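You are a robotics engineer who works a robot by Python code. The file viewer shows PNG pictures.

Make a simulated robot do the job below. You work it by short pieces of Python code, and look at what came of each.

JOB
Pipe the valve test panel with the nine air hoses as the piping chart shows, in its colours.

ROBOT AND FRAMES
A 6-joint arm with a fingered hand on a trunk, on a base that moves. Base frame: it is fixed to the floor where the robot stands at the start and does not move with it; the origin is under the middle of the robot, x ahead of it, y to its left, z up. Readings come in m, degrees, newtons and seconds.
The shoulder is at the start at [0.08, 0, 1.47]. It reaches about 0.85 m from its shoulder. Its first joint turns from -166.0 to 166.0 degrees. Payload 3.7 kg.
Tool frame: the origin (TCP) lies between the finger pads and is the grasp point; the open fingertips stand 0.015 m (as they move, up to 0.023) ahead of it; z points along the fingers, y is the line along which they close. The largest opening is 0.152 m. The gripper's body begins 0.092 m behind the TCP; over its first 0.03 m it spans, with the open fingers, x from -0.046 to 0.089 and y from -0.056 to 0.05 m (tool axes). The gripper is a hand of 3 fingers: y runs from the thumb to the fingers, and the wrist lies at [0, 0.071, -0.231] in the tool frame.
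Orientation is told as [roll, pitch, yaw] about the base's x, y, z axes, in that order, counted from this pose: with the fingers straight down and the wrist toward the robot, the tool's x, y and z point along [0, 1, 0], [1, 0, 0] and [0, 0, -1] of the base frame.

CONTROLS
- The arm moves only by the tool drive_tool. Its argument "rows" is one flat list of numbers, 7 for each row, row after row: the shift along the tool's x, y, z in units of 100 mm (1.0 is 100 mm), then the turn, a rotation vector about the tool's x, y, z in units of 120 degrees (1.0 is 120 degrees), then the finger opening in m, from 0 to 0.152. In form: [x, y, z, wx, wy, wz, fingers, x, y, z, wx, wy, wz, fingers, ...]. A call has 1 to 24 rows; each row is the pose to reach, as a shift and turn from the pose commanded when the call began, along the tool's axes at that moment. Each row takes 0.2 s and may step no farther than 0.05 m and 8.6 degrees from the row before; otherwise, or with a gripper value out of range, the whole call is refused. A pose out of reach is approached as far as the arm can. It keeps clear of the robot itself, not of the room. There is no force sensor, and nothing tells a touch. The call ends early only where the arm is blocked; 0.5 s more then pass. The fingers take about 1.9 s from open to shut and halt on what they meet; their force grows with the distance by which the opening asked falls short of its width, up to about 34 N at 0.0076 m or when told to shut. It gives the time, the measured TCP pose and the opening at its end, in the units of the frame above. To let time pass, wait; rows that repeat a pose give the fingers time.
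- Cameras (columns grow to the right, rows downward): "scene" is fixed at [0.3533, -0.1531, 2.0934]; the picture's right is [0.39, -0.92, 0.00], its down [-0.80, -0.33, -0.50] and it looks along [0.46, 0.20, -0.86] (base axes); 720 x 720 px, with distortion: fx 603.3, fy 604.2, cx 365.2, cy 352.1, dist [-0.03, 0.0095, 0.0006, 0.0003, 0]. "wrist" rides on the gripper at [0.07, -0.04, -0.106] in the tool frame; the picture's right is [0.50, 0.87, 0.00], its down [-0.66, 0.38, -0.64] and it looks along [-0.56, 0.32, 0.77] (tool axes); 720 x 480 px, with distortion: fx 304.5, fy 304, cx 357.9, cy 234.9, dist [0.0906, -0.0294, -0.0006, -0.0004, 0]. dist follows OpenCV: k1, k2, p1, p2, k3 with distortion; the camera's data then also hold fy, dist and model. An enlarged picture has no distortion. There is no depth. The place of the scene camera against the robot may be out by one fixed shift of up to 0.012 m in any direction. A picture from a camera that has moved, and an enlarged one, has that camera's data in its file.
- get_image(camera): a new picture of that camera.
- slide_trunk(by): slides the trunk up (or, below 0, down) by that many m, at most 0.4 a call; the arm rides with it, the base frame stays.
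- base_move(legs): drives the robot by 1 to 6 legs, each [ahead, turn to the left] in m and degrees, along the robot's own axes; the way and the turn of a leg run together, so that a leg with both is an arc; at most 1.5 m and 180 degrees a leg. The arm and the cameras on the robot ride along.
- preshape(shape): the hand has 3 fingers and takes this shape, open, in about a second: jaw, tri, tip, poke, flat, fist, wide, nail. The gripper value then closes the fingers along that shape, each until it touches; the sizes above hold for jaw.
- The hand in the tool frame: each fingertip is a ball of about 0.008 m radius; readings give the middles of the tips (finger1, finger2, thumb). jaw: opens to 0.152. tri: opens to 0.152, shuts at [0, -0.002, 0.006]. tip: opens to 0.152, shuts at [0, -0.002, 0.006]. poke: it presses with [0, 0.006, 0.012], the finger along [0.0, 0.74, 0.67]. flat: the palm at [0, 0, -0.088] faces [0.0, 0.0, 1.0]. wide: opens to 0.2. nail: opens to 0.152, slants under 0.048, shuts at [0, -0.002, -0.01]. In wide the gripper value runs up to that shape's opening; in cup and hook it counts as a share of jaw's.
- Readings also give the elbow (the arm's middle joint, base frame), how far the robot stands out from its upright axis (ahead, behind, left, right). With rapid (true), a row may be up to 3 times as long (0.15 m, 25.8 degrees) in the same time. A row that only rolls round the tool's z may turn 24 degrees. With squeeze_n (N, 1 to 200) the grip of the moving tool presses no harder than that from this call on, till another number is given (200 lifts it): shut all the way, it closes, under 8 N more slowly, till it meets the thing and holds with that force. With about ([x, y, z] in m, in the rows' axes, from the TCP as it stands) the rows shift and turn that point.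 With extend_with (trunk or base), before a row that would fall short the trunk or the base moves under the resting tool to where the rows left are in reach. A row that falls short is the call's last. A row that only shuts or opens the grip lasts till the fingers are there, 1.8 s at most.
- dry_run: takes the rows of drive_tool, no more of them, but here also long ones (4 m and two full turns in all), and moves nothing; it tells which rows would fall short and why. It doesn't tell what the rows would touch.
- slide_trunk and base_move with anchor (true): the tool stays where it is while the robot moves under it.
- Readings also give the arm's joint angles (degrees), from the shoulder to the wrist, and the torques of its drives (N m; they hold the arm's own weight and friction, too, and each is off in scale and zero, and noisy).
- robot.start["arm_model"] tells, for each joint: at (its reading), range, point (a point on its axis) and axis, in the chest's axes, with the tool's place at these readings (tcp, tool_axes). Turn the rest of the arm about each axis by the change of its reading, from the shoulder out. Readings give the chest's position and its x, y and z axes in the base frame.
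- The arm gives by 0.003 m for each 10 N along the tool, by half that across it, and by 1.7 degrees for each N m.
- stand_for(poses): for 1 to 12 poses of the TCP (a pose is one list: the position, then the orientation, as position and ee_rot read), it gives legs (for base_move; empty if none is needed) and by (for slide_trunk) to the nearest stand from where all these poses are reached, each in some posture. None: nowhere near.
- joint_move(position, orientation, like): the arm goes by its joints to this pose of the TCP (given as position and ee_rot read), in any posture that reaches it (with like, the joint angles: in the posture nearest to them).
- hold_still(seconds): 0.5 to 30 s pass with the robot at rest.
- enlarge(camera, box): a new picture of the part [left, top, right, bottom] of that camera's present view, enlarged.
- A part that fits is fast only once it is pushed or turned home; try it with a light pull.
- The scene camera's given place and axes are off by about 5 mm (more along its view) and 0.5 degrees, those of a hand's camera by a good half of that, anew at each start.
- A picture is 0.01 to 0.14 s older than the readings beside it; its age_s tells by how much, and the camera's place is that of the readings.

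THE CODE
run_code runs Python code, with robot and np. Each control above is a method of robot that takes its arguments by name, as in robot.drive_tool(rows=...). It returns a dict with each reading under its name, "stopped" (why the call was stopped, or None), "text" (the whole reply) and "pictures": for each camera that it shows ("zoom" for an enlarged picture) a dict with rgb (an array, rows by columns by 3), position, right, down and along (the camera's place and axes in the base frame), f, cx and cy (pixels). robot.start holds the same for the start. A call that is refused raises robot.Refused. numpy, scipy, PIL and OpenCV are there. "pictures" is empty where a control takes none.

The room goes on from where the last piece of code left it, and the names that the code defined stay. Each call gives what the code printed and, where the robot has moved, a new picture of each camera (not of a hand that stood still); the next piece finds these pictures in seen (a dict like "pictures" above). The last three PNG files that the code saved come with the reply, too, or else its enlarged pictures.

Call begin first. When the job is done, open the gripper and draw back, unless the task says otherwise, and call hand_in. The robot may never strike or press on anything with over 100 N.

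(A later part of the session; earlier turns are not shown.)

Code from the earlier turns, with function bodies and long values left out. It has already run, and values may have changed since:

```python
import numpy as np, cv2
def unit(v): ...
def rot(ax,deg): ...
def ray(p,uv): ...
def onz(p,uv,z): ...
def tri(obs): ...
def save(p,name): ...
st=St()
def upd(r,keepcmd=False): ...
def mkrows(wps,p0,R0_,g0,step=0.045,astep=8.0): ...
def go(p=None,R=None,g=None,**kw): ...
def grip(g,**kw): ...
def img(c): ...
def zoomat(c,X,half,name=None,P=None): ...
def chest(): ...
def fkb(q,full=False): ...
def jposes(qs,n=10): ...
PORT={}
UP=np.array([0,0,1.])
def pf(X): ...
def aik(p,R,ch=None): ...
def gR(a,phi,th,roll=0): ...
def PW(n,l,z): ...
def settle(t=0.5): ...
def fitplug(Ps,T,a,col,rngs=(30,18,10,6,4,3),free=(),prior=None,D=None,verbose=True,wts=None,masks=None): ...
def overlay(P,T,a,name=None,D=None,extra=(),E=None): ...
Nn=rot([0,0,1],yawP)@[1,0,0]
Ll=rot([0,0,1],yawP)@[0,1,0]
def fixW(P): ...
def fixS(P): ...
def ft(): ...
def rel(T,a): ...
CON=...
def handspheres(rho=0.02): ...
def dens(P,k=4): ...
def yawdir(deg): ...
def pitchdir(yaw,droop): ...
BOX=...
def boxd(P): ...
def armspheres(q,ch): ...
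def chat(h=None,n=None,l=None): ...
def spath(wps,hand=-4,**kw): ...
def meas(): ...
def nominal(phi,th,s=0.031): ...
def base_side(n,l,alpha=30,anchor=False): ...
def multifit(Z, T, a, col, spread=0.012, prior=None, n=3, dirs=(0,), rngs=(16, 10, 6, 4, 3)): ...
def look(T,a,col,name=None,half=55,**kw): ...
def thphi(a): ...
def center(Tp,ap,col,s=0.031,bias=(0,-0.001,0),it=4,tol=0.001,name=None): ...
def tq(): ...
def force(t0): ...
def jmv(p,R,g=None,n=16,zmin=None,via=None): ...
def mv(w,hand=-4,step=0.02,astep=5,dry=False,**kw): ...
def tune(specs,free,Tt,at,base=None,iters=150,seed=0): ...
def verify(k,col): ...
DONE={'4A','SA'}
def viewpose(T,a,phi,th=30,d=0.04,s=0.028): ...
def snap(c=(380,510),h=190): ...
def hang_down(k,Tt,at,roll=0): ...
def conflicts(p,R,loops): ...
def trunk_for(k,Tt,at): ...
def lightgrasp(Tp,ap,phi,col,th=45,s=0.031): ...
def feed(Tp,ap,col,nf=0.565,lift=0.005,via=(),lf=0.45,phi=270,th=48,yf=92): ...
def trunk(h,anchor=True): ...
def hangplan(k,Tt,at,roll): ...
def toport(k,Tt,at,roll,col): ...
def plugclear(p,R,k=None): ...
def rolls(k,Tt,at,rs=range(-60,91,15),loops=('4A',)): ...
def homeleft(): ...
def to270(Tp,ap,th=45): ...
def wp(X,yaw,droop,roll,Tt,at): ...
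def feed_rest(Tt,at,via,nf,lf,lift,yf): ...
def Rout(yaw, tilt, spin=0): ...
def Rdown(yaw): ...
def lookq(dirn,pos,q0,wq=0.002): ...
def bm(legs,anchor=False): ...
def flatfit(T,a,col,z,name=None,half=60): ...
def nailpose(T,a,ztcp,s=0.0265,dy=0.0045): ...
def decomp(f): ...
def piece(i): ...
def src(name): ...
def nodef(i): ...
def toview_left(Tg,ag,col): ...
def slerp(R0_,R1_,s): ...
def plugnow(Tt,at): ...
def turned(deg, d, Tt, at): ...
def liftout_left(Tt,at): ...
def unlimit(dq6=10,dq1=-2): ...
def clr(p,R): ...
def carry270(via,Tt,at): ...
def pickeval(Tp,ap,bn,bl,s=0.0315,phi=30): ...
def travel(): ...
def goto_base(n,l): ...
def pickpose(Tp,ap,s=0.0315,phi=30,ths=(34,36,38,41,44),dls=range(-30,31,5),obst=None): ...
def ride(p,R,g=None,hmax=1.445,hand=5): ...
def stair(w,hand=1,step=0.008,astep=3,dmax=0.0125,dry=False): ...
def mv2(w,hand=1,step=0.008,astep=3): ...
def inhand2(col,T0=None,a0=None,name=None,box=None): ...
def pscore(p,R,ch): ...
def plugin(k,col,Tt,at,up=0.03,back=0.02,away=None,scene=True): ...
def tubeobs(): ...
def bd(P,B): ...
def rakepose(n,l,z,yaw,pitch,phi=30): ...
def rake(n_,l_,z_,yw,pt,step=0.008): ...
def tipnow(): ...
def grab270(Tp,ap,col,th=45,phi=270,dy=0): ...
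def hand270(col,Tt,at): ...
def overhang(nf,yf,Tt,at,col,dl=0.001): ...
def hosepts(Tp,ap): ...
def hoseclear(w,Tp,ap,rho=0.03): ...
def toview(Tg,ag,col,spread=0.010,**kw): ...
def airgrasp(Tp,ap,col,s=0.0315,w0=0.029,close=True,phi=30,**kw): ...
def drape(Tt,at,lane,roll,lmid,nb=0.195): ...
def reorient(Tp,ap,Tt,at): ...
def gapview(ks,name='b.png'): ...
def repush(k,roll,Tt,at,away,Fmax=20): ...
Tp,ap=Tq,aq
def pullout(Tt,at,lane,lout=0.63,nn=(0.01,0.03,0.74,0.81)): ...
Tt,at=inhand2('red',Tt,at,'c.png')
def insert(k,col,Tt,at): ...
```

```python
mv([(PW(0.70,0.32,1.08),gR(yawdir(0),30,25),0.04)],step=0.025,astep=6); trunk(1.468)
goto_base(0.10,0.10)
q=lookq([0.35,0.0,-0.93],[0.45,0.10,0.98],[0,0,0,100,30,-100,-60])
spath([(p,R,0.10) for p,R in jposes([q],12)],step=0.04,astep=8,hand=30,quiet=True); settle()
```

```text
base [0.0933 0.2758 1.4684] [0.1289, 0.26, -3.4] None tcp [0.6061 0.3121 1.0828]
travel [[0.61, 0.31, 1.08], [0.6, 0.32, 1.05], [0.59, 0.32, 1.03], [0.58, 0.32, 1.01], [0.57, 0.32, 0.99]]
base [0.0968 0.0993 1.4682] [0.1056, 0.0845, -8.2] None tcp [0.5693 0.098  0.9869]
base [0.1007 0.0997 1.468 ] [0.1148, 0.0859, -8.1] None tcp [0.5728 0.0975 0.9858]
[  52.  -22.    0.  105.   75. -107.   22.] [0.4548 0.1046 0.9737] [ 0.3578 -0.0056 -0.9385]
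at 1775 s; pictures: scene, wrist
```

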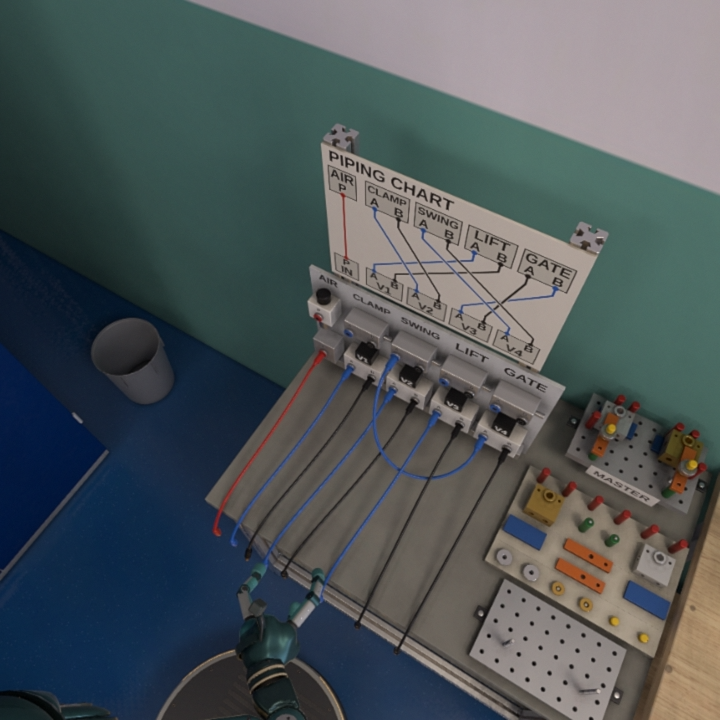

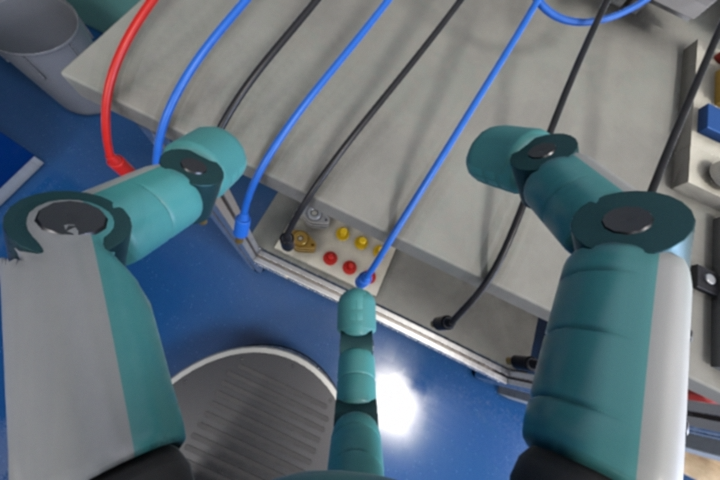

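```python
Sx=fixS(img('scene')); W=fixW(img('wrist'))
HP={}
for k,uv in dict(P=(217,530),**{'1A':(233,541),'1B':(248,555),'2A':(264,568),'2B':(284,573),'3A':(319,598),'3B':(358,625),'4B':(398,651)}).items():
    X=onz(Sx,uv,0.808); HP[k]=pf(X); print(k,pf(X).round(3))
for k,uw,us in (('P',(115,160),(217,530)),('2A',(243,218),(264,568)),('2B',(288,237),(284,573)),('3A',(367,276),(319,598)),('3B',(447,321),(358,625))):
    X,e=tri([(W,uw),(Sx,us)]); print(k,pf(X).round(3),e.round(4))
Tg=PW(0.462,HP['4B'][1],0.765); ag=pitchdir(178,66)
for bn in (0.05,0.10,0.15):
    print(bn,[(bl,pickeval(Tg,ag,bn,bl)) for bl in (-0.05,0.03,0.10,0.18)])
```

```text
P [0.479 0.332 0.808]
1A [0.478 0.29  0.808]
1B [0.471 0.246 0.808]
2A [0.467 0.203 0.808]
2B [0.48  0.162 0.808]
3A [0.477 0.075 0.808]
3B [ 0.475 -0.017  0.808]
4B [ 0.475 -0.106  0.808]
P [0.478 0.335 0.801] [0.0011 0.0011]
2A [0.464 0.19  0.856] [0.0015 0.0015]
2B [0.48  0.161 0.805] [0.0014 0.0014]
3A [0.477 0.075 0.815] [0.0002 0.0002]
3B [ 0.475 -0.016  0.801] [0.0002 0.0002]
0.05 [(-0.05, (38, 0, 13, 52, np.float64(1.41))), (0.03, (38, 0, 13, 47, np.float64(1.37))), (0.1, (38, 0, 13, 37, np.float64(1.38))), (0.18, (38, 0, 13, 25, np.float64(1.42)))]
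0.1 [(-0.05, (38, 0, 13, 49, np.float64(1.42))), (0.03, (38, 0, 13, 42, np.float64(1.38))), (0.1, (38, 0, 13, 32, np.float64(1.41))), (0.18, (38, 0, 13, 15, np.float64(1.47)))]
0.15 [(-0.05, (38, 0, 13, 45, np.float64(1.44))), (0.03, (38, 0, 13, 37, np.float64(1.39))), (0.1, (38, 0, 13, 23, np.float64(1.44))), (0.18, (38, 10, 9, 14, np.float64(1.47)))]
at 1775 s; pictures: none, as the robot has not moved
```

```python
def arcspec(lo,hi,roll,l0=None):
    lp=pf(PORT[lo])[1]; l1=pf(PORT[hi])[1]; l0=HP[lo][1] if l0 is None else l0
    S=[[0.44,l0,0.845,175,35,0],[0.455,0.5*(l0+lp)+0.09,0.93,158,10,0],[0.535,lp+0.215,0.985,115,0,0],[0.65,lp+0.265,1.08,65,-5,roll*0.3]]
    F=[[0,0,0,0,10,0],[.012,.02,.015,10,15,25],[.015,.015,.02,15,20,35],[.015,.015,.02,15,20,35]]
    if l1-lp>0.08:
        S+=[[0.745,0.5*(lp+0.265+l1),1.15,20,0,roll*0.7]]; F+=[[.015,.02,.01,10,12,25]]
    else:
        S+=[[0.73,lp+0.16,1.18,25,0,roll*0.7],[0.77,0.5*(lp+0.1+l1),1.19,0,0,roll]]; F+=[[.015,.02,.01,12,15,30],[.015,.02,.01,12,12,20]]
    S+=[[0.845,l1,1.135,0,0,roll]]; F+=[[0]*6]
    return S,F
def quick(S,Tt,at,base):
    w=[wp(PW(*s[:3]),s[3],s[4],s[5],Tt,at) for s in S]; chs=[chat(h,*base) for h in (1.2,1.26,1.32,1.38,1.43,1.468)]
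    return [round(max(pscore(p,R,ch)[0] for ch in chs)) for p,R,g in w]
TtA,atA=np.array([7,5.5,34])*1e-3,nominal(32,18)[1]
for lo,hi in (('4B','SB'),('1B','LB'),('3A','GB'),('2B','CB')):
    S,F=arcspec(lo,hi,52); l1=pf(PORT[hi])[1]; S=S+[[0.92,l1,1.086,0,0,52]]; print(lo)
    for bn in (0.08,0.16):
        for dl in (-0.1,0.0,0.1,0.2,0.3):
            print('  ',bn,round(HP[lo][1]+dl,2),quick(S,TtA,atA,(bn,HP[lo][1]+dl)))
```

```text
4B
   0.08 -0.21 [13, -19, -18, 17, 50, 39, 28]
   0.08 -0.11 [21, -24, -28, 5, 46, 48, 38]
   0.08 -0.01 [25, -1, -31, -5, 33, 50, 48]
   0.08 0.09 [29, -9, -39, -9, 20, 49, 44]
   0.08 0.19 [19, -3, -99, -21, 12, 39, 31]
   0.16 -0.21 [7, -12, 0, 16, 45, 38, 30]
   0.16 -0.11 [12, -3, -10, 2, 39, 37, 39]
   0.16 -0.01 [21, 0, -12, -10, 30, 46, 46]
   0.16 0.09 [27, 0, -18, -19, 17, 46, 49]
   0.16 0.19 [21, 3, -34, -24, 11, 35, 39]
1B
   0.08 0.15 [13, -21, -23, 12, 36, 46, 34, 16]
   0.08 0.25 [21, -4, -30, 1, 24, 35, 24, -99]
   0.08 0.35 [25, -2, -30, -8, 14, 28, -99, -99]
   0.08 0.45 [29, -6, -31, -16, 7, 20, -99, -99]
   0.08 0.55 [19, -10, -99, -27, -3, -99, -99, -99]
   0.16 0.15 [7, -13, -5, 10, 34, 37, 31, 34]
   0.16 0.25 [12, -3, -12, -4, 20, 30, 23, 23]
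   0.16 0.35 [21, 2, -9, -13, 15, 26, 10, -99]
   0.16 0.45 [27, 2, -29, -23, 8, 18, -99, -99]
   0.16 0.55 [21, 6, -24, -29, -3, 7, -99, -99]
3A
   0.08 -0.02 [13, -21, -21, 14, 38, 51, 40, 33]
   0.08 0.08 [21, -3, -30, 2, 25, 39, 32, -99]
   0.08 0.18 [25, 0, -30, -7, 15, 31, 2, -99]
   0.08 0.28 [29, -7, -35, -16, 8, 24, -99, -99]
   0.08 0.38 [19, -11, -99, -29, -1, -1, -99, -99]
   0.16 -0.02 [7, -13, -4, 12, 34, 34, 36, 40]
   0.16 0.08 [12, -3, -12, -2, 22, 34, 28, 31]
   0.16 0.18 [21, 1, -10, -12, 16, 29, 20, -99]
   0.16 0.28 [27, 1, -12, -22, 9, 22, -99, -99]
   0.16 0.38 [21, 5, -28, -21, -1, 12, -99, -99]
2B
   0.08 0.06 [13, -22, -25, 10, 45, 48, 44]
   0.08 0.16 [21, -5, -31, -1, 31, 53, 47]
   0.08 0.26 [25, -17, -28, -9, 19, 42, 37]
   0.08 0.36 [29, -4, -41, -12, 11, 34, 13]
   0.08 0.46 [19, -7, -99, -32, 2, 21, -99]
   0.16 0.06 [7, 3, -7, 7, 39, 42, 45]
   0.16 0.16 [12, -3, -13, -7, 28, 51, 53]
   0.16 0.26 [21, 3, -22, -15, 17, 38, 42]
   0.16 0.36 [27, 4, -25, -25, 10, 30, 33]
   0.16 0.46 [21, 9, -34, -25, 1, 22, 20]
at 1775 s; pictures: none, as the robot has not moved
```

```python
base=(0.16,-0.10); chs=[chat(h,*base) for h in (1.32,1.40,1.468)]
for nm,X,yw in (('S1',(0.455,-0.02,0.92),158),('S1b',(0.49,0.05,0.94),138),('S2',(0.535,0.10,0.97),115),('S3',(0.65,0.15,1.06),65)):
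    print(nm,'rolls -60..60 step 20')
    for dr in (-20,0,20,40):
        o=[]
        for rl in range(-60,61,20):
            p,R,_=wp(PW(*X),yw,dr,rl,TtA,atA); o.append(round(max(pscore(p,R,ch)[0] for ch in chs)))
        print('   droop',dr,o)
    p,R,_=wp(PW(*X),yw,10,0,TtA,atA); print('   q',aik(p,R,chs[-1])[0][0].round())
```

```text
S1 rolls -60..60 step 20
   droop -20 [-14, -18, -18, -99, -99, -99, -99]
   droop 0 [-2, -7, -11, -11, -35, -99, -99]
   droop 20 [10, 4, -3, -8, -10, -30, -50]
   droop 40 [15, 7, -2, -12, -21, -27, -27]
   q [  -7.   34.    0.   31.  -15. -114. -111.]
S1b rolls -60..60 step 20
   droop -20 [5, -19, -25, -99, -99, -99, -99]
   droop 0 [16, 9, 7, -18, -42, -99, -99]
   droop 20 [12, 2, -8, -15, -14, -33, -56]
   droop 40 [15, 2, -11, -21, -29, -31, -48]
   q [  -6.   35.    0.   36.    1. -121.  -92.]
S2 rolls -60..60 step 20
   droop -20 [13, 0, -7, -30, -28, -99, -99]
   droop 0 [19, 6, -3, -5, -25, -44, -99]
   droop 20 [15, 0, -12, -20, -23, -38, -43]
   droop 40 [10, -6, -19, -27, -32, -32, -26]
   q [  -4.   28.    0.   56.   21. -130.  -65.]
S3 rolls -60..60 step 20
   droop -20 [42, 44, 27, 14, 4, -2, -5]
   droop 0 [34, 24, 12, 4, -1, -2, 3]
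   droop 20 [13, 0, -7, -9, -8, -5, 4]
   droop 40 [-10, -20, -24, -22, -16, -9, 1]
   q [  -4.   14.    0.   97.   55. -117.    3.]
at 1775 s; pictures: none, as the robot has not moved
```

```python
def arcspec(lo,hi,roll,l0=None):
    lp=pf(PORT[lo])[1]; l1=pf(PORT[hi])[1]; l0=HP[lo][1] if l0 is None else l0
    S=[[0.44,l0,0.845,175,40,-20],[0.455,0.5*(l0+lp)+0.09,0.925,158,22,-50],[0.535,lp+0.215,0.98,115,3,-55],[0.65,lp+0.265,1.08,65,-10,-32]]
    F=[[0,0,0,0,10,15],[.012,.02,.015,10,12,15],[.015,.015,.02,15,15,15],[.015,.015,.02,15,15,25]]
    if l1-lp>0.08:
        S+=[[0.745,0.5*(lp+0.265+l1),1.15,20,-5,15]]; F+=[[.015,.02,.01,10,12,25]]
    else:
        S+=[[0.73,lp+0.16,1.18,25,-5,15],[0.77,0.5*(lp+0.1+l1),1.19,0,0,roll]]; F+=[[.015,.02,.01,12,15,30],[.015,.02,.01,12,12,20]]
    S+=[[0.845,l1,1.135,0,0,roll]]; F+=[[0]*6]
    return S,F
for lo,hi in (('4B','SB'),('1B','LB'),('1A','LA'),('3A','GB'),('2B','CB'),('P','AIR')):
    S,F=arcspec(lo,hi,52); l1=pf(PORT[hi])[1]; S=S+[[0.92,l1,1.086,0,0,52]]; print(lo)
    for bn in (0.16,):
        for dl in (-0.15,-0.08,0.0,0.08):
            print('  ',bn,round(HP[lo][1]+dl,2),quick(S,TtA,atA,(bn,HP[lo][1]+dl)),pickeval(PW(0.46,HP[lo][1],0.765),pitchdir(178,66),bn,HP[lo][1]+dl)[3])
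```

```text
4B
   0.16 -0.26 [14, 13, 29, 45, 44, 34, 28] 24
   0.16 -0.19 [16, 9, 22, 37, 39, 37, 30] 32
   0.16 -0.11 [21, 6, 14, 27, 34, 37, 39] 47
   0.16 -0.03 [21, 6, 7, 16, 33, 43, 45] 42
1B
   0.16 0.1 [14, 11, 25, 41, 30, 34, 34, 38] 24
   0.16 0.17 [16, 8, 18, 32, 28, 38, 29, 32] 32
   0.16 0.25 [21, 6, 10, 21, 19, 30, 23, 23] 47
   0.16 0.33 [21, 6, 5, 10, 9, 27, 15, -99] 42
1A
   0.16 0.14 [14, 12, 26, 42, 31, 33, 35, 39] 24
   0.16 0.21 [16, 8, 18, 33, 29, 38, 30, 33] 32
   0.16 0.29 [21, 6, 11, 22, 20, 31, 24, 26] 47
   0.16 0.37 [21, 6, 6, 11, 10, 28, 16, -99] 42
3A
   0.16 -0.07 [14, 12, 26, 42, 31, 32, 41, 45] 24
   0.16 -0.0 [16, 8, 19, 34, 29, 35, 34, 38] 32
   0.16 0.08 [21, 6, 12, 23, 21, 34, 28, 31] 47
   0.16 0.16 [21, 6, 6, 12, 10, 30, 22, 16] 42
2B
   0.16 0.01 [14, 11, 23, 39, 36, 36, 40] 24
   0.16 0.08 [16, 8, 16, 30, 33, 44, 45] 32
   0.16 0.16 [21, 6, 9, 18, 29, 51, 53] 47
   0.16 0.24 [21, 6, 5, 8, 17, 41, 44] 42
P
   0.16 0.18 [14, 13, 29, 45, 33, 33, 42, 45] 24
   0.16 0.25 [16, 9, 21, 37, 29, 32, 51, 50] 32
   0.16 0.33 [21, 6, 14, 26, 24, 34, 45, 48] 47
   0.16 0.41 [21, 6, 7, 15, 13, 36, 36, 39] 42
at 1775 s; pictures: none, as the robot has not moved
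```

```python
BOX[7]=((0.72,-0.6,0.85),(0.95,-0.185,0.925)); BOX[9]=((0.54,-0.52,0.85),(0.64,-0.24,0.96))
QT=np.array([0,2,0,122,0,-100,0.]); print(pf(fkb(QT)[0]))
def goto_base(n,l):
    c=pf(np.array(st.r['chest position']))
    if c[0]>0.09: bm([[0.07-c[0],0]])
    travel(); base_side(0.08,l,alpha=50 if abs(l-c[1])>0.15 else 35)
    c=pf(np.array(st.r['chest position'])); bm([[n-c[0],0]])
grip(0.04,quiet=True)
goto_base(0.155,-0.14)
```

```text
[0.6397 0.0978 1.0813]
base [0.0683 0.1003 1.4687] [0.0802, 0.0884, -8.3] None tcp [0.4233 0.1049 0.9758]
travel [[0.43, 0.1, 0.97], [0.45, 0.09, 0.96], [0.49, 0.08, 0.97], [0.54, 0.07, 1.0], [0.59, 0.09, 1.06]]
base [ 0.0814 -0.1402  1.4683] [0.0622, -0.1499, -7.6] None tcp [ 0.6194 -0.1329  1.0816]
base [ 0.1541 -0.1389  1.4686] [0.1329, -0.159, -8.1] None tcp [ 0.693  -0.134   1.0828]
at 1794 s; pictures: scene, wrist
```

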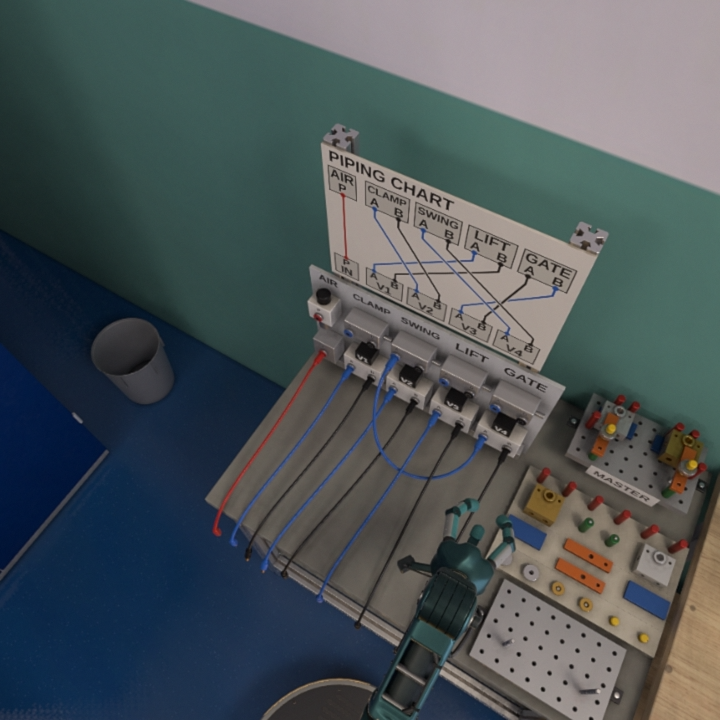

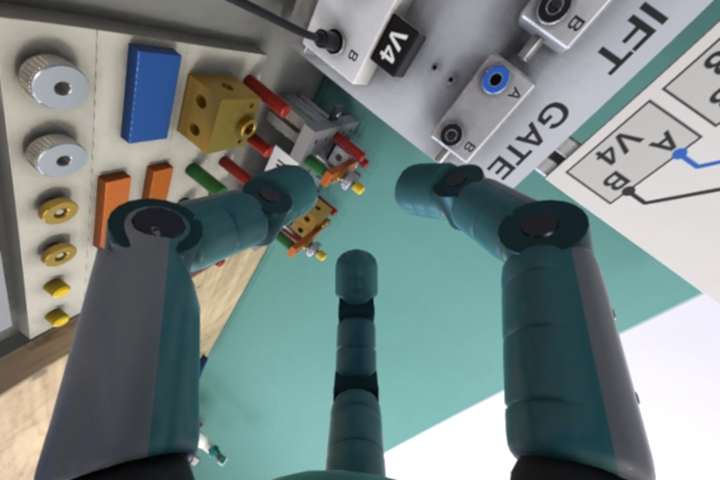

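```python
def lanepts(k):
    l0=HP[k][1]; lp=pf(PORT[k])[1]; n0=HP[k][0]
    P=[[n0-0.019,l0,0.765],[n0,l0,0.808],[n0+0.017,l0,0.838],[0.513,l0,0.854],[0.57,l0+(lp-l0)*0.1,0.877],[0.65,l0+(lp-l0)*0.35,0.905],[0.75,l0+(lp-l0)*0.75,0.932],[0.856,lp,0.9466]]
    return dens(np.array(P),5)
def laneclear(w,ks,rho=0.03):
    C,r=handspheres(rho); out={}
    X=np.array([pf(p+C@R.T) for p,R,g in mkrows(w,st.cp,st.cR,0,0.012,4)])
    for k in ks:
        d=(np.linalg.norm(X[:,:,None]-lanepts(k)[None,None],axis=3)-r[None,:,None]-0.004).min()
        if d<0.02: out[k]=round(d*1e3)
    return out
def free(): return [k for k in HP if CON[k] not in DONE] if 'P' in CON else None
print(CON)
def toview_front(k,col):
    l0=HP[k][1]; Tg=PW(HP[k][0]-0.019,l0,0.765); ag=pitchdir(178,66)
    pv,Rv=viewpose(Tg,ag,30,th=26); pv=pv-Nn*0.008
    if st.r['chest position'][2]<1.46: trunk(1.468)
    ph,Rh=max([(pv+UP*dz-Nn*0.02,rot(Ll,t)@Rv) for dz in (0.11,) for t in (-20,-10,0,10,20)],key=lambda x:pscore(*x,chest())[0]); print('high',pscore(ph,Rh,chest())[0])
    w,e=jmv(ph,Rh,0.045); lc=laneclear(w,HP); print(lc); assert min(list(lc.values())+[99])>5
    spath(w,step=0.04,astep=8,hand=15,quiet=True)
    w=[(pv,Rv,None)]; print(laneclear(w,[j for j in HP if CON[j] not in DONE])); mv(w,hand=5,step=0.02); settle()
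    return look(Tg,ag,col,'a.png',spread=0.012,dirs=(-10,0,10))
Tp,ap=toview_front('4B','black'); pickpose(Tp,ap);
```

```text
{'P': ('AIR', 'red'), '1A': ('LA', 'blue'), '1B': ('LB', 'black'), '2A': ('CA', 'blue'), '2B': ('CB', 'black'), '3A': ('GB', 'blue'), '3B': ('GA', 'black'), '4A': ('SA', 'blue'), '4B': ('SB', 'black')}
high 19.95620754005381
jmv {'m': 14.8, 'jump': 2.1, 'hand': 87.0, 'arm': 222.0, 'q': [-49.0, -35.0, 0.0, 127.0, -53.0, -95.0, -64.0], 'q5': 95.0} z [1.07 1.02 0.99 0.96 0.94 0.94] n [0.68 0.62 0.56 0.5  0.45 0.41]
{}
!! None clock: 1796.8
position: [0.4785, -0.1361, 0.9557]
ee_rot: [-31.8, -17.8, 77.5]
grip_width: 0.0441
shape: tri
fingertips: [[0.0264, 0.0157, 0.0066], [-0.0264, 0.0151, 0.0057], [0.0003, -0.0313, 0.0058]]
joint angles: [-32.1, -22.6, 0.0, 125.4, -35.1, -96.2, -43.1]
joint torques: [0.6, 1.14, -0.24, 4.39, -0.44, 0.17, 0.05]
elbow: [0.121, -0.2121, 1.145]
out of reach, approached as far as the arm can: row 11 (row 11: the arm would meet the robot's body; short by 0.009 m and 3.0 degrees)
joints allow a turn about the tool's z of: [140.0, 0.0]
trunk travel left (down, up): [-0.829, 0.011]
robot x, 
{'4B': 18}
!! None clock: 1797.5
position: [0.4754, -0.1383, 0.9464]
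ee_rot: [-30.2, -15.9, 79.3]
grip_width: 0.0441
shape: tri
fingertips: [[0.0264, 0.0157, 0.0066], [-0.0264, 0.0151, 0.0057], [0.0003, -0.0313, 0.0058]]
joint angles: [-31.2, -22.5, 0.0, 123.9, -35.4, -95.2, -46.5]
joint torques: [-0.33, 0.74, -0.18, 4.74, -0.58, 0.01, 0.08]
elbow: [0.1235, -0.2125, 1.1405]
out of reach, approached as far as the arm can: row 1 (row 1: the arm would meet the robot's body; short by 0.003 m and 1.0 degrees)
joints allow a turn about the tool's z of: [150.0, 0.0]
trunk travel left (down, up): [-0.829, 0.011]
robot x
Traceback (most recent call last):
  File "code222", line 23, in <module>
    Tp,ap=toview_front('4B','black'); pickpose(Tp,ap);
          ~~~~~~~~~~~~^^^^^^^^^^^^^^
  File "code222", line 21, in toview_front
    w=[(pv,Rv,None)]; print(laneclear(w,[j for j in HP if CON[j] not in DONE])); mv(w,hand=5,step=0.02); settle()
                                                                                 ~~^^^^^^^^^^^^^^^^^^^^
RuntimeError: move stopped
at 1797 s; pictures: scene, wrist
```

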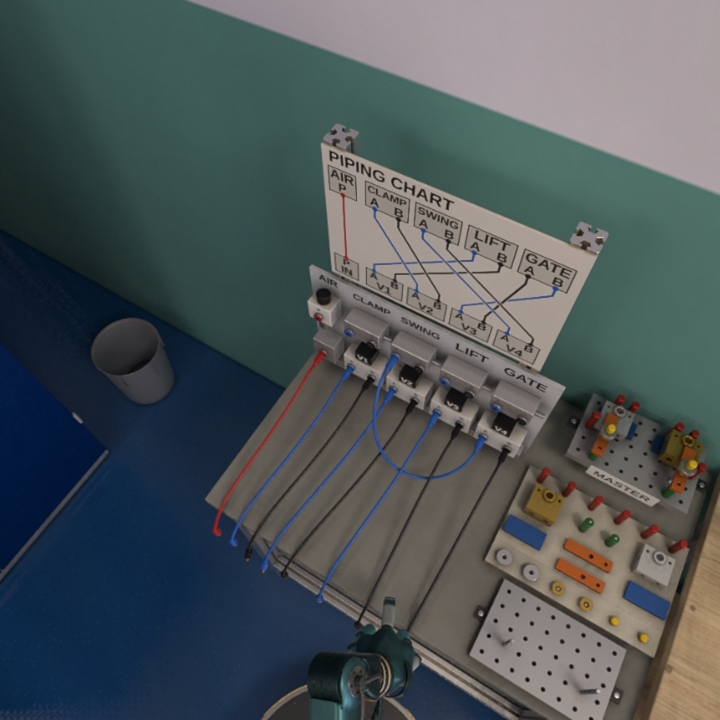

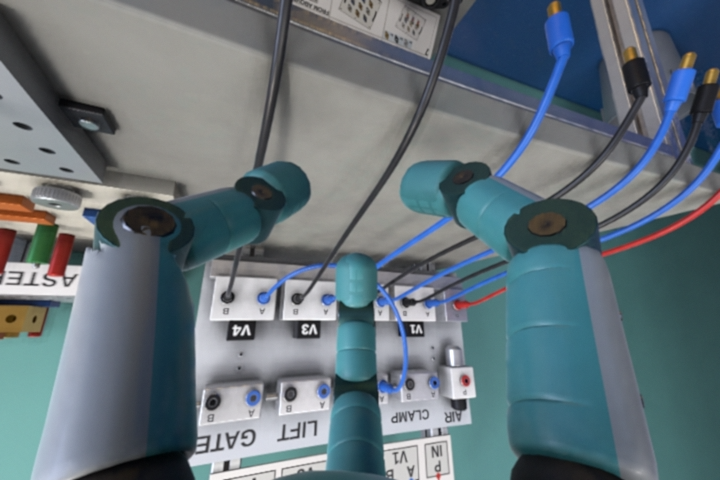

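```python
def pscore(p,R,ch):
    s=aik(p,R,ch)
    if not s: return -99,None
    q,mg=s[0]
    C,r=armspheres(q,ch) if ch[0][2]<1.36 else (None,None)
    ca=(boxd(pf(C))-r).min()*500 if C is not None else 99
    return min(mg,(q[3]-19)*0.9,abs(q[5])-8,ca,(q[1]+20)*1.5),q
for lo,hi in (('4B','SB'),('1B','LB')):
    S,F=arcspec(lo,hi,52); l1=pf(PORT[hi])[1]; S=S+[[0.92,l1,1.086,0,0,52]]; print(lo)
    Tg=PW(0.456,HP[lo][1],0.765); ag=pitchdir(178,66); pv,Rv=viewpose(Tg,ag,30,th=26)
    for bn in (0.02,0.06,0.10):
        for dl in (-0.10,-0.035,0.05):
            b=(bn,HP[lo][1]+dl)
            print('  ',bn,round(b[1],2),quick(S,TtA,atA,b),pickeval(Tg,ag,*b)[3],[round(pscore(pv+UP*z-Nn*0.01,Rv,chat(1.468,*b))[0]) for z in (0,0.1)])
```

```text
4B
   0.02 -0.21 [23, 13, 19, 41, 51, 33, -99] 42 [34, 17]
   0.02 -0.14 [23, 18, 22, 36, 52, 39, 15] 36 [32, 24]
   0.02 -0.06 [27, 14, 19, 27, 42, 47, 22] 31 [30, 28]
   0.06 -0.21 [25, 23, 26, 41, 53, 37, 26] 34 [29, 14]
   0.06 -0.14 [27, 20, 26, 33, 51, 43, 34] 26 [23, 21]
   0.06 -0.06 [30, 20, 21, 24, 40, 50, 42] 21 [20, 18]
   0.1 -0.21 [20, 16, 27, 40, 49, 41, 29] 26 [20, 11]
   0.1 -0.14 [22, 13, 21, 32, 49, 43, 36] 17 [13, 12]
   0.1 -0.06 [27, 12, 15, 22, 39, 45, 44] 14 [10, 8]
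1B
   0.02 0.15 [23, 15, 22, 39, 37, 49, 29, -99] 42 [34, 17]
   0.02 0.21 [23, 18, 22, 32, 30, 41, -99, -99] 36 [32, 24]
   0.02 0.3 [27, 12, 13, 24, 22, 34, -99, -99] 31 [30, 28]
   0.06 0.15 [25, 22, 28, 36, 36, 47, 35, -99] 34 [29, 14]
   0.06 0.21 [27, 20, 24, 29, 28, 39, 28, -99] 26 [23, 21]
   0.06 0.3 [30, 20, 21, 20, 19, 32, -99, -99] 21 [20, 18]
   0.1 0.15 [20, 15, 23, 35, 34, 45, 33, 27] 26 [20, 11]
   0.1 0.21 [22, 13, 18, 27, 26, 37, 28, -99] 17 [13, 12]
   0.1 0.3 [27, 13, 13, 17, 16, 31, 7, -99] 14 [10, 8]
at 1797 s; pictures: none, as the robot has not moved
```

```python
bm([[-0.092,0]])
def toview_front(k):
    col=CON[k][1]; l0=HP[k][1]; Tg=PW(HP[k][0]-0.019,l0,0.765); ag=pitchdir(178,66)
    pv,Rv=viewpose(Tg,ag,30,th=26); pv=pv-Nn*0.008
    if st.r['chest position'][2]<1.46: trunk(1.468)
    fr=[j for j in HP if CON[j][0] not in DONE]
    ph,Rh=max([(pv+UP*dz-Nn*0.02,rot(Ll,t)@Rv) for dz in (0.11,) for t in (-20,-10,0,10,20)],key=lambda x:pscore(*x,chest())[0]); print('high',pscore(ph,Rh,chest())[0])
    w,e=jmv(ph,Rh,0.045); lc=laneclear(w,fr); print(lc); assert min(list(lc.values())+[99])>5
    spath(w,step=0.04,astep=8,hand=15,quiet=True); assert st.ok
    w=[(pv,Rv,None)]; print(laneclear(w,fr)); mv(w,hand=5,step=0.02); settle()
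    return look(Tg,ag,col,'a.png',spread=0.012,dirs=(-10,0,10))
Tp,ap=toview_front('4B'); pickpose(Tp,ap);
```

```text
base [ 0.062  -0.1394  1.4688] [0.0431, -0.1447, -7.7] None tcp [ 0.3978 -0.0719  0.9455]
high 16.55646319217897
jmv {'m': 19.8, 'jump': 3.8, 'hand': 105.0, 'arm': 284.0, 'q': [-17.0, -9.0, 0.0, 116.0, -40.0, -95.0, -108.0], 'q5': 95.2} z [0.94 0.94 0.94 0.94 0.94 0.94] n [0.4  0.4  0.4  0.41 0.41 0.41]
{}
{'4B': 18}
fit n [(42, 116)] med res 0.80 {}
plug [ 0.4789 -0.0997  0.7608] yaw 156.7 droop 80.6
pick th 36 dyaw 15 clear 5.7 margin 26.2
at 1805 s; pictures: scene, wrist, a.png
```

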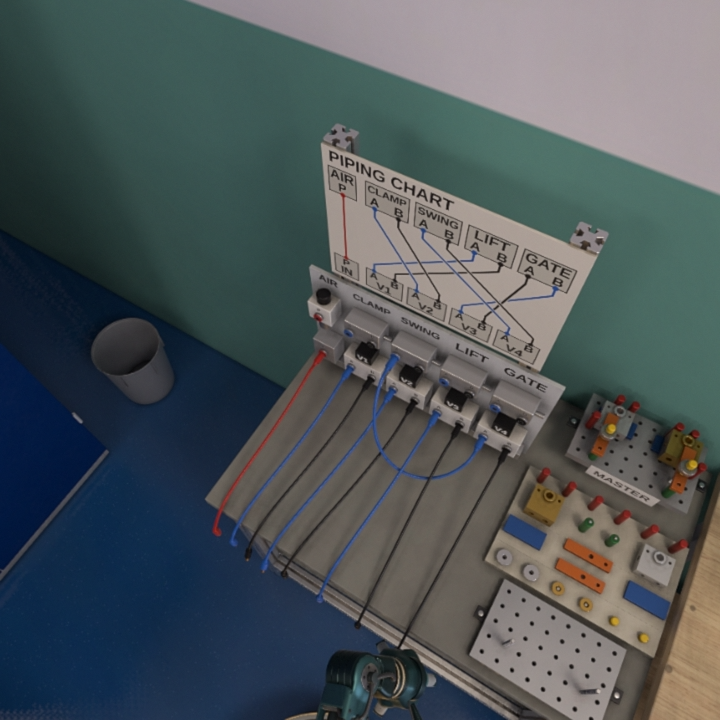

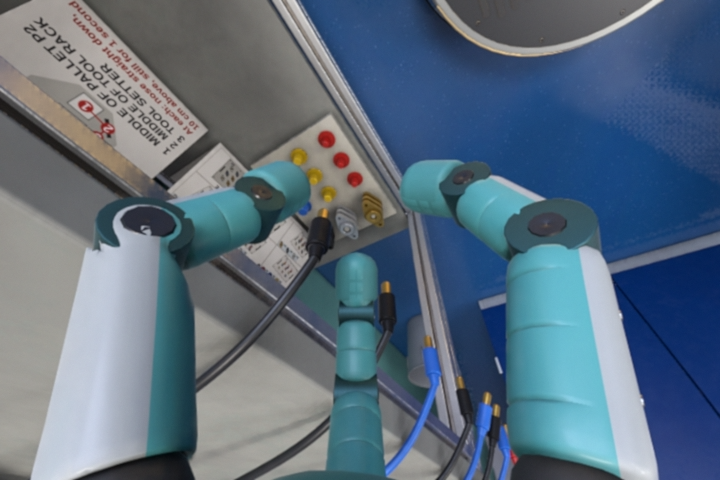

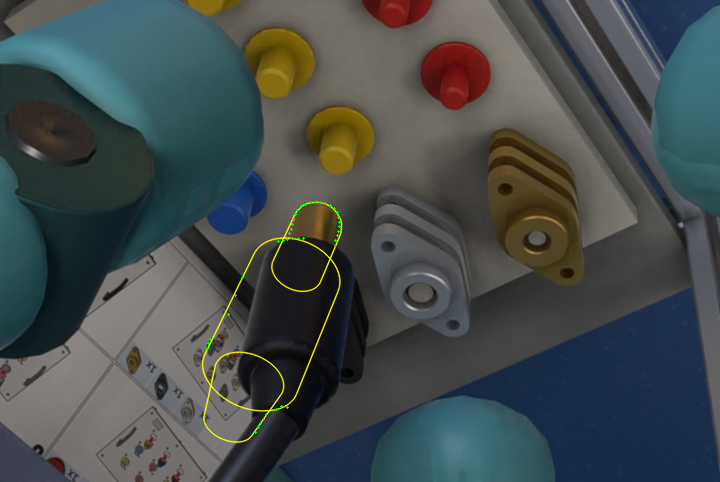

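```python
def manual(k,ut,uc,Z=None,name='a.png',zc=None):
    Z=Z or st.Z; col=CON[k][1]
    Sx=fixS(img('scene')) if 0 else None
    o,d=ray(Z,uc); ln=PW(*HP[k]); S0=np.array([0.3533,-0.1531,2.0934]); dd=unit(ln-S0)
    A=np.array([d,-dd]).T; t=np.linalg.lstsq(A,S0-o,rcond=None)[0]; C=o+d*t[0]; print('cone',pf(C),'miss %.1f'%(np.linalg.norm(C-(S0+dd*t[1]))*1e3))
    o,d=ray(Z,ut); b=(C-o)@d; h2=0.047**2-((C-o)@(C-o)-b*b); T=o+d*(b+np.sqrt(max(h2,0))); a=unit(T-C)
    print('init',pf(T),pf(a))
    T,a,_=fitplug([Z],T,a,col,rngs=(9,6,4,3),prior=lambda T,a:list((T-a*0.047-C)*150)); b=pf(a)
    print('plug',pf(T),'yaw %.1f droop %.1f'%(np.degrees(np.arctan2(b[1],b[0])),-np.degrees(np.arcsin(a[2])))); overlay(Z,T,a,name,E=st.fitdat[0][2]); return T,a
Tp,ap=manual('4B',(320,207),(279,418)); pickpose(Tp,ap);
```

```text
cone [ 0.4737 -0.1057  0.8149] miss 0.6
init [ 0.4745 -0.1048  0.768 ] [ 0.0177  0.0198 -0.9996]
fit n [(112, 112)] med res 0.84 {}
plug [ 0.4785 -0.1004  0.7621] yaw 141.0 droop 89.8
pick th 36 dyaw 15 clear 6.7 margin 30.1
at 1805 s; pictures: a.png
```

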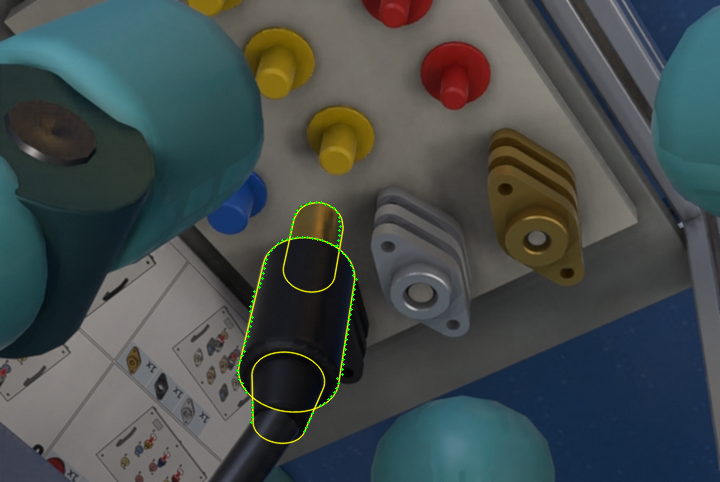

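```python
def gR2(a,phi,th,out):
    f,t=np.radians(phi),np.radians(th)
    at=np.array([np.sin(t)*np.cos(f),np.sin(t)*np.sin(f),np.cos(t)]); ut=np.array([np.cos(t)*np.cos(f),np.cos(t)*np.sin(f),-np.sin(t)])
    a=unit(a); u=unit(out-a*(a@out))
    return np.array([a,u,np.cross(a,u)]).T@np.array([at,ut,np.cross(at,ut)])
def pickfront(Tp,ap,s=0.0315,phi=30,ths=(26,29,32,35,38),dls=range(-30,31,5),k=None):
    G=Tp-ap*s; res=[]; chs=[chat(h) for h in (1.468,1.43,1.39,1.35)]
    ob=[lanepts(j) for j in HP if CON[j][0] not in DONE and j!=k and abs(HP[j][1]-pf(Tp)[1])<0.1]; C,r=handspheres(0.0225)
    for th in ths:
        for dl in dls:
            R=gR2(ap,phi,th,yawdir(180+dl)); p=G-R@np.array([0,0,0.0055]); X=pf(p+C@R.T)
            cl=(boxd(X)-r).min()*1e3; m=max(pscore(p,R,ch)[0] for ch in chs)
            oc=min([(np.linalg.norm(X[:,None]-o[None],axis=2)-r[:,None]-0.004).min()*1e3 for o in ob]+[99])
            res.append((min(cl,8)+min(m,12)*0.5-0.05*abs(dl)-0.2*abs(th-33)+min(oc,3)*0.3,th,dl,cl,m,oc,p,R))
    b=max(res,key=lambda t:t[0]); print('pick th %d dyaw %d clear %.1f margin %.1f neigh %.0f'%b[1:6]); return b[6],b[7]
def second(k,Tp,ap,Z1=None):
    col=CON[k][1]; Z1=Z1 or st.Z
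    p,R=pickfront(Tp,ap,k=k); e=R@np.array([0.866,0.5,0]); u=unit(e*0.85-R[:,2]*0.5)
    mv([(p+u*0.032-R[:,2]*0.008,slerp(R,st.cR,0.1),0.045)],hand=5,step=0.012,astep=4); settle()
    W=fixW(img('wrist')); Z2=fixW(zoomat('wrist',Tp-ap*0.022,55,P=W))
    T2,a2=multifit(Z2,Tp,ap,col,spread=0.006)
    T,a,_=fitplug([Z1,Z2],0.5*(Tp+T2),unit(ap+a2),col,rngs=(16,10,6,4)); b=pf(a)
    print('single',pf(T2),pf(a2),'both',pf(T),b)
    save(np.hstack([overlay(Z,T,a,E=d[2])[:,120:600] for Z,d in zip((Z1,Z2),st.fitdat)]),'a.png'); return T,a
Tq,aq=second('4B',Tp,ap); pickfront(Tq,aq,k='4B');
```

```text
pick th 32 dyaw 0 clear 14.1 margin 18.6 neigh 31
fit n [(116, 161)] med res 0.14 {}
fit n [(84, 106), (108, 157)] med res 0.66 {}
single [ 0.4782 -0.1022  0.7624] [-0.0114 -0.0045 -0.9999] both [ 0.4776 -0.1025  0.7643] [ 0.0683  0.0397 -0.9969]
pick th 32 dyaw 0 clear 17.7 margin 15.4 neigh 38
at 1807 s; pictures: scene, wrist, a.png
```

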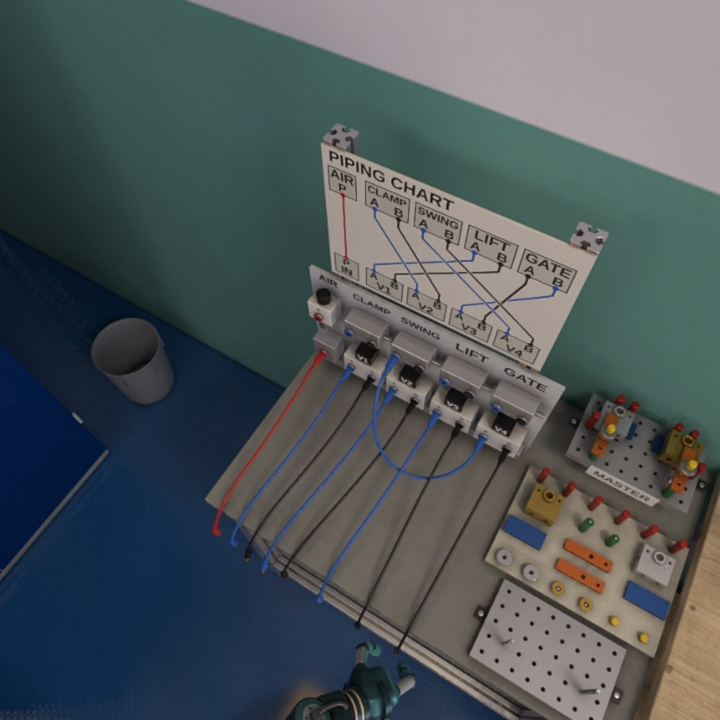

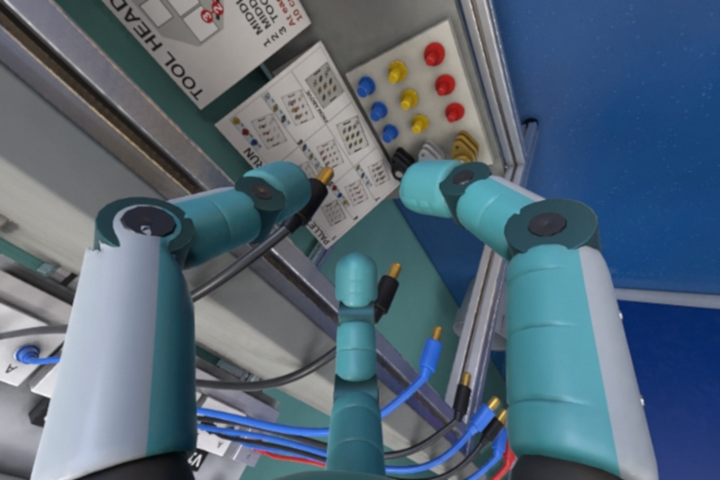

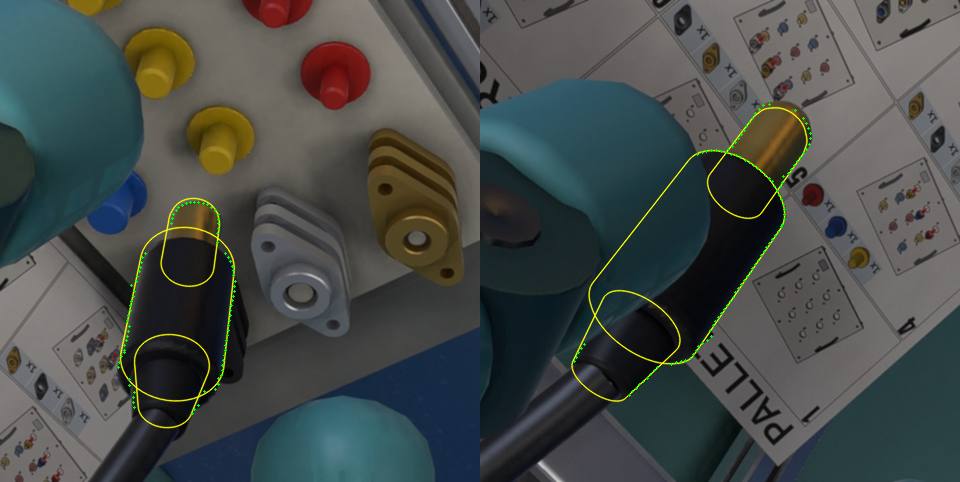

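```python
def grabfront(k,Tp,ap,s=0.0315,w0=0.029,phi=30,**kw):
    col=CON[k][1]
    p,R=pickfront(Tp,ap,s,phi,k=k,**kw); f=np.radians(phi); e=R@np.array([np.cos(f),np.sin(f),0]); u=unit(e*0.85-R[:,2]*0.5)
    w=[(p+u*0.024,slerp(R,st.cR,0.45),w0+0.004),(p+u*0.009,slerp(R,st.cR,0.12),w0),(p+u*0.001,R,None)]
    mv2(w,hand=1); settle()
    Tt,at=center(Tp,ap,col,s,name='a.png'); rel(Tt,at)
    e=Tt-at*s-np.array([0,-0.001,0.0055])
    if np.linalg.norm(e)>0.002: st.Tt,st.at=Tt,at; raise RuntimeError('not closing')
    grip(0.0,squeeze_n=10,quiet=True); settle(0.5); print(ft())
    th,ph=thphi(at); return inhand2(col,*nominal(ph,th-11,s-0.002),name='b.png')
Tp,ap=PW(0.4782,-0.1022,0.7624),unit(PW(-0.01,-0.004,-1)-PW(0,0,0))
Tt,at=grabfront('4B',Tp,ap)
print(st.q)
```

```text
pick th 32 dyaw 0 clear 14.1 margin 18.7 neigh 32
fit n [(140, 142)] med res 0.21 {}
  centre err [ 0.6358 -1.9081  0.6077] (32.2, 27.8) track [-0.1156  2.4039 -0.6745]
fit n [(130, 140)] med res 0.20 {}
  centre err [-0.761   0.0559  0.6565] (32.2, 29.2) track [-1.9809  1.1675  0.3807]
fit n [(122, 140)] med res 0.18 {}
  centre err [-0.382 -0.38  -0.694] (32.2, 30.5) track [-1.2591  0.4066  0.0786]
s 18.1 up 16.8 left -7.4 d 18.4 | s 36.4 up -16.4 left -16.4 d 23.2 | s 36.0 up -3.0 left 20.2 d 20.5
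('rho', array([11.1, 12.5, 12.7]), 'z', array([5.6, 5. , 5.7]), 'w', 0.0097, 'h', array([-62.3, -53.3, -53.1]))
  T_t [ 4.7  3.2 35.1] (16.4, 23.6) [33, 26, 51, 50]
s 26.8 up -13.3 left -2.9 d 13.6 | s 32.3 up 0.5 left 10.2 d 10.2 | s 31.2 up 5.0 left -11.8 d 12.8
[-28.1  -7.5   0.   70.6 -70.8 -59.6 -43.2]
at 1814 s; pictures: scene, wrist, a.png, b.png
```

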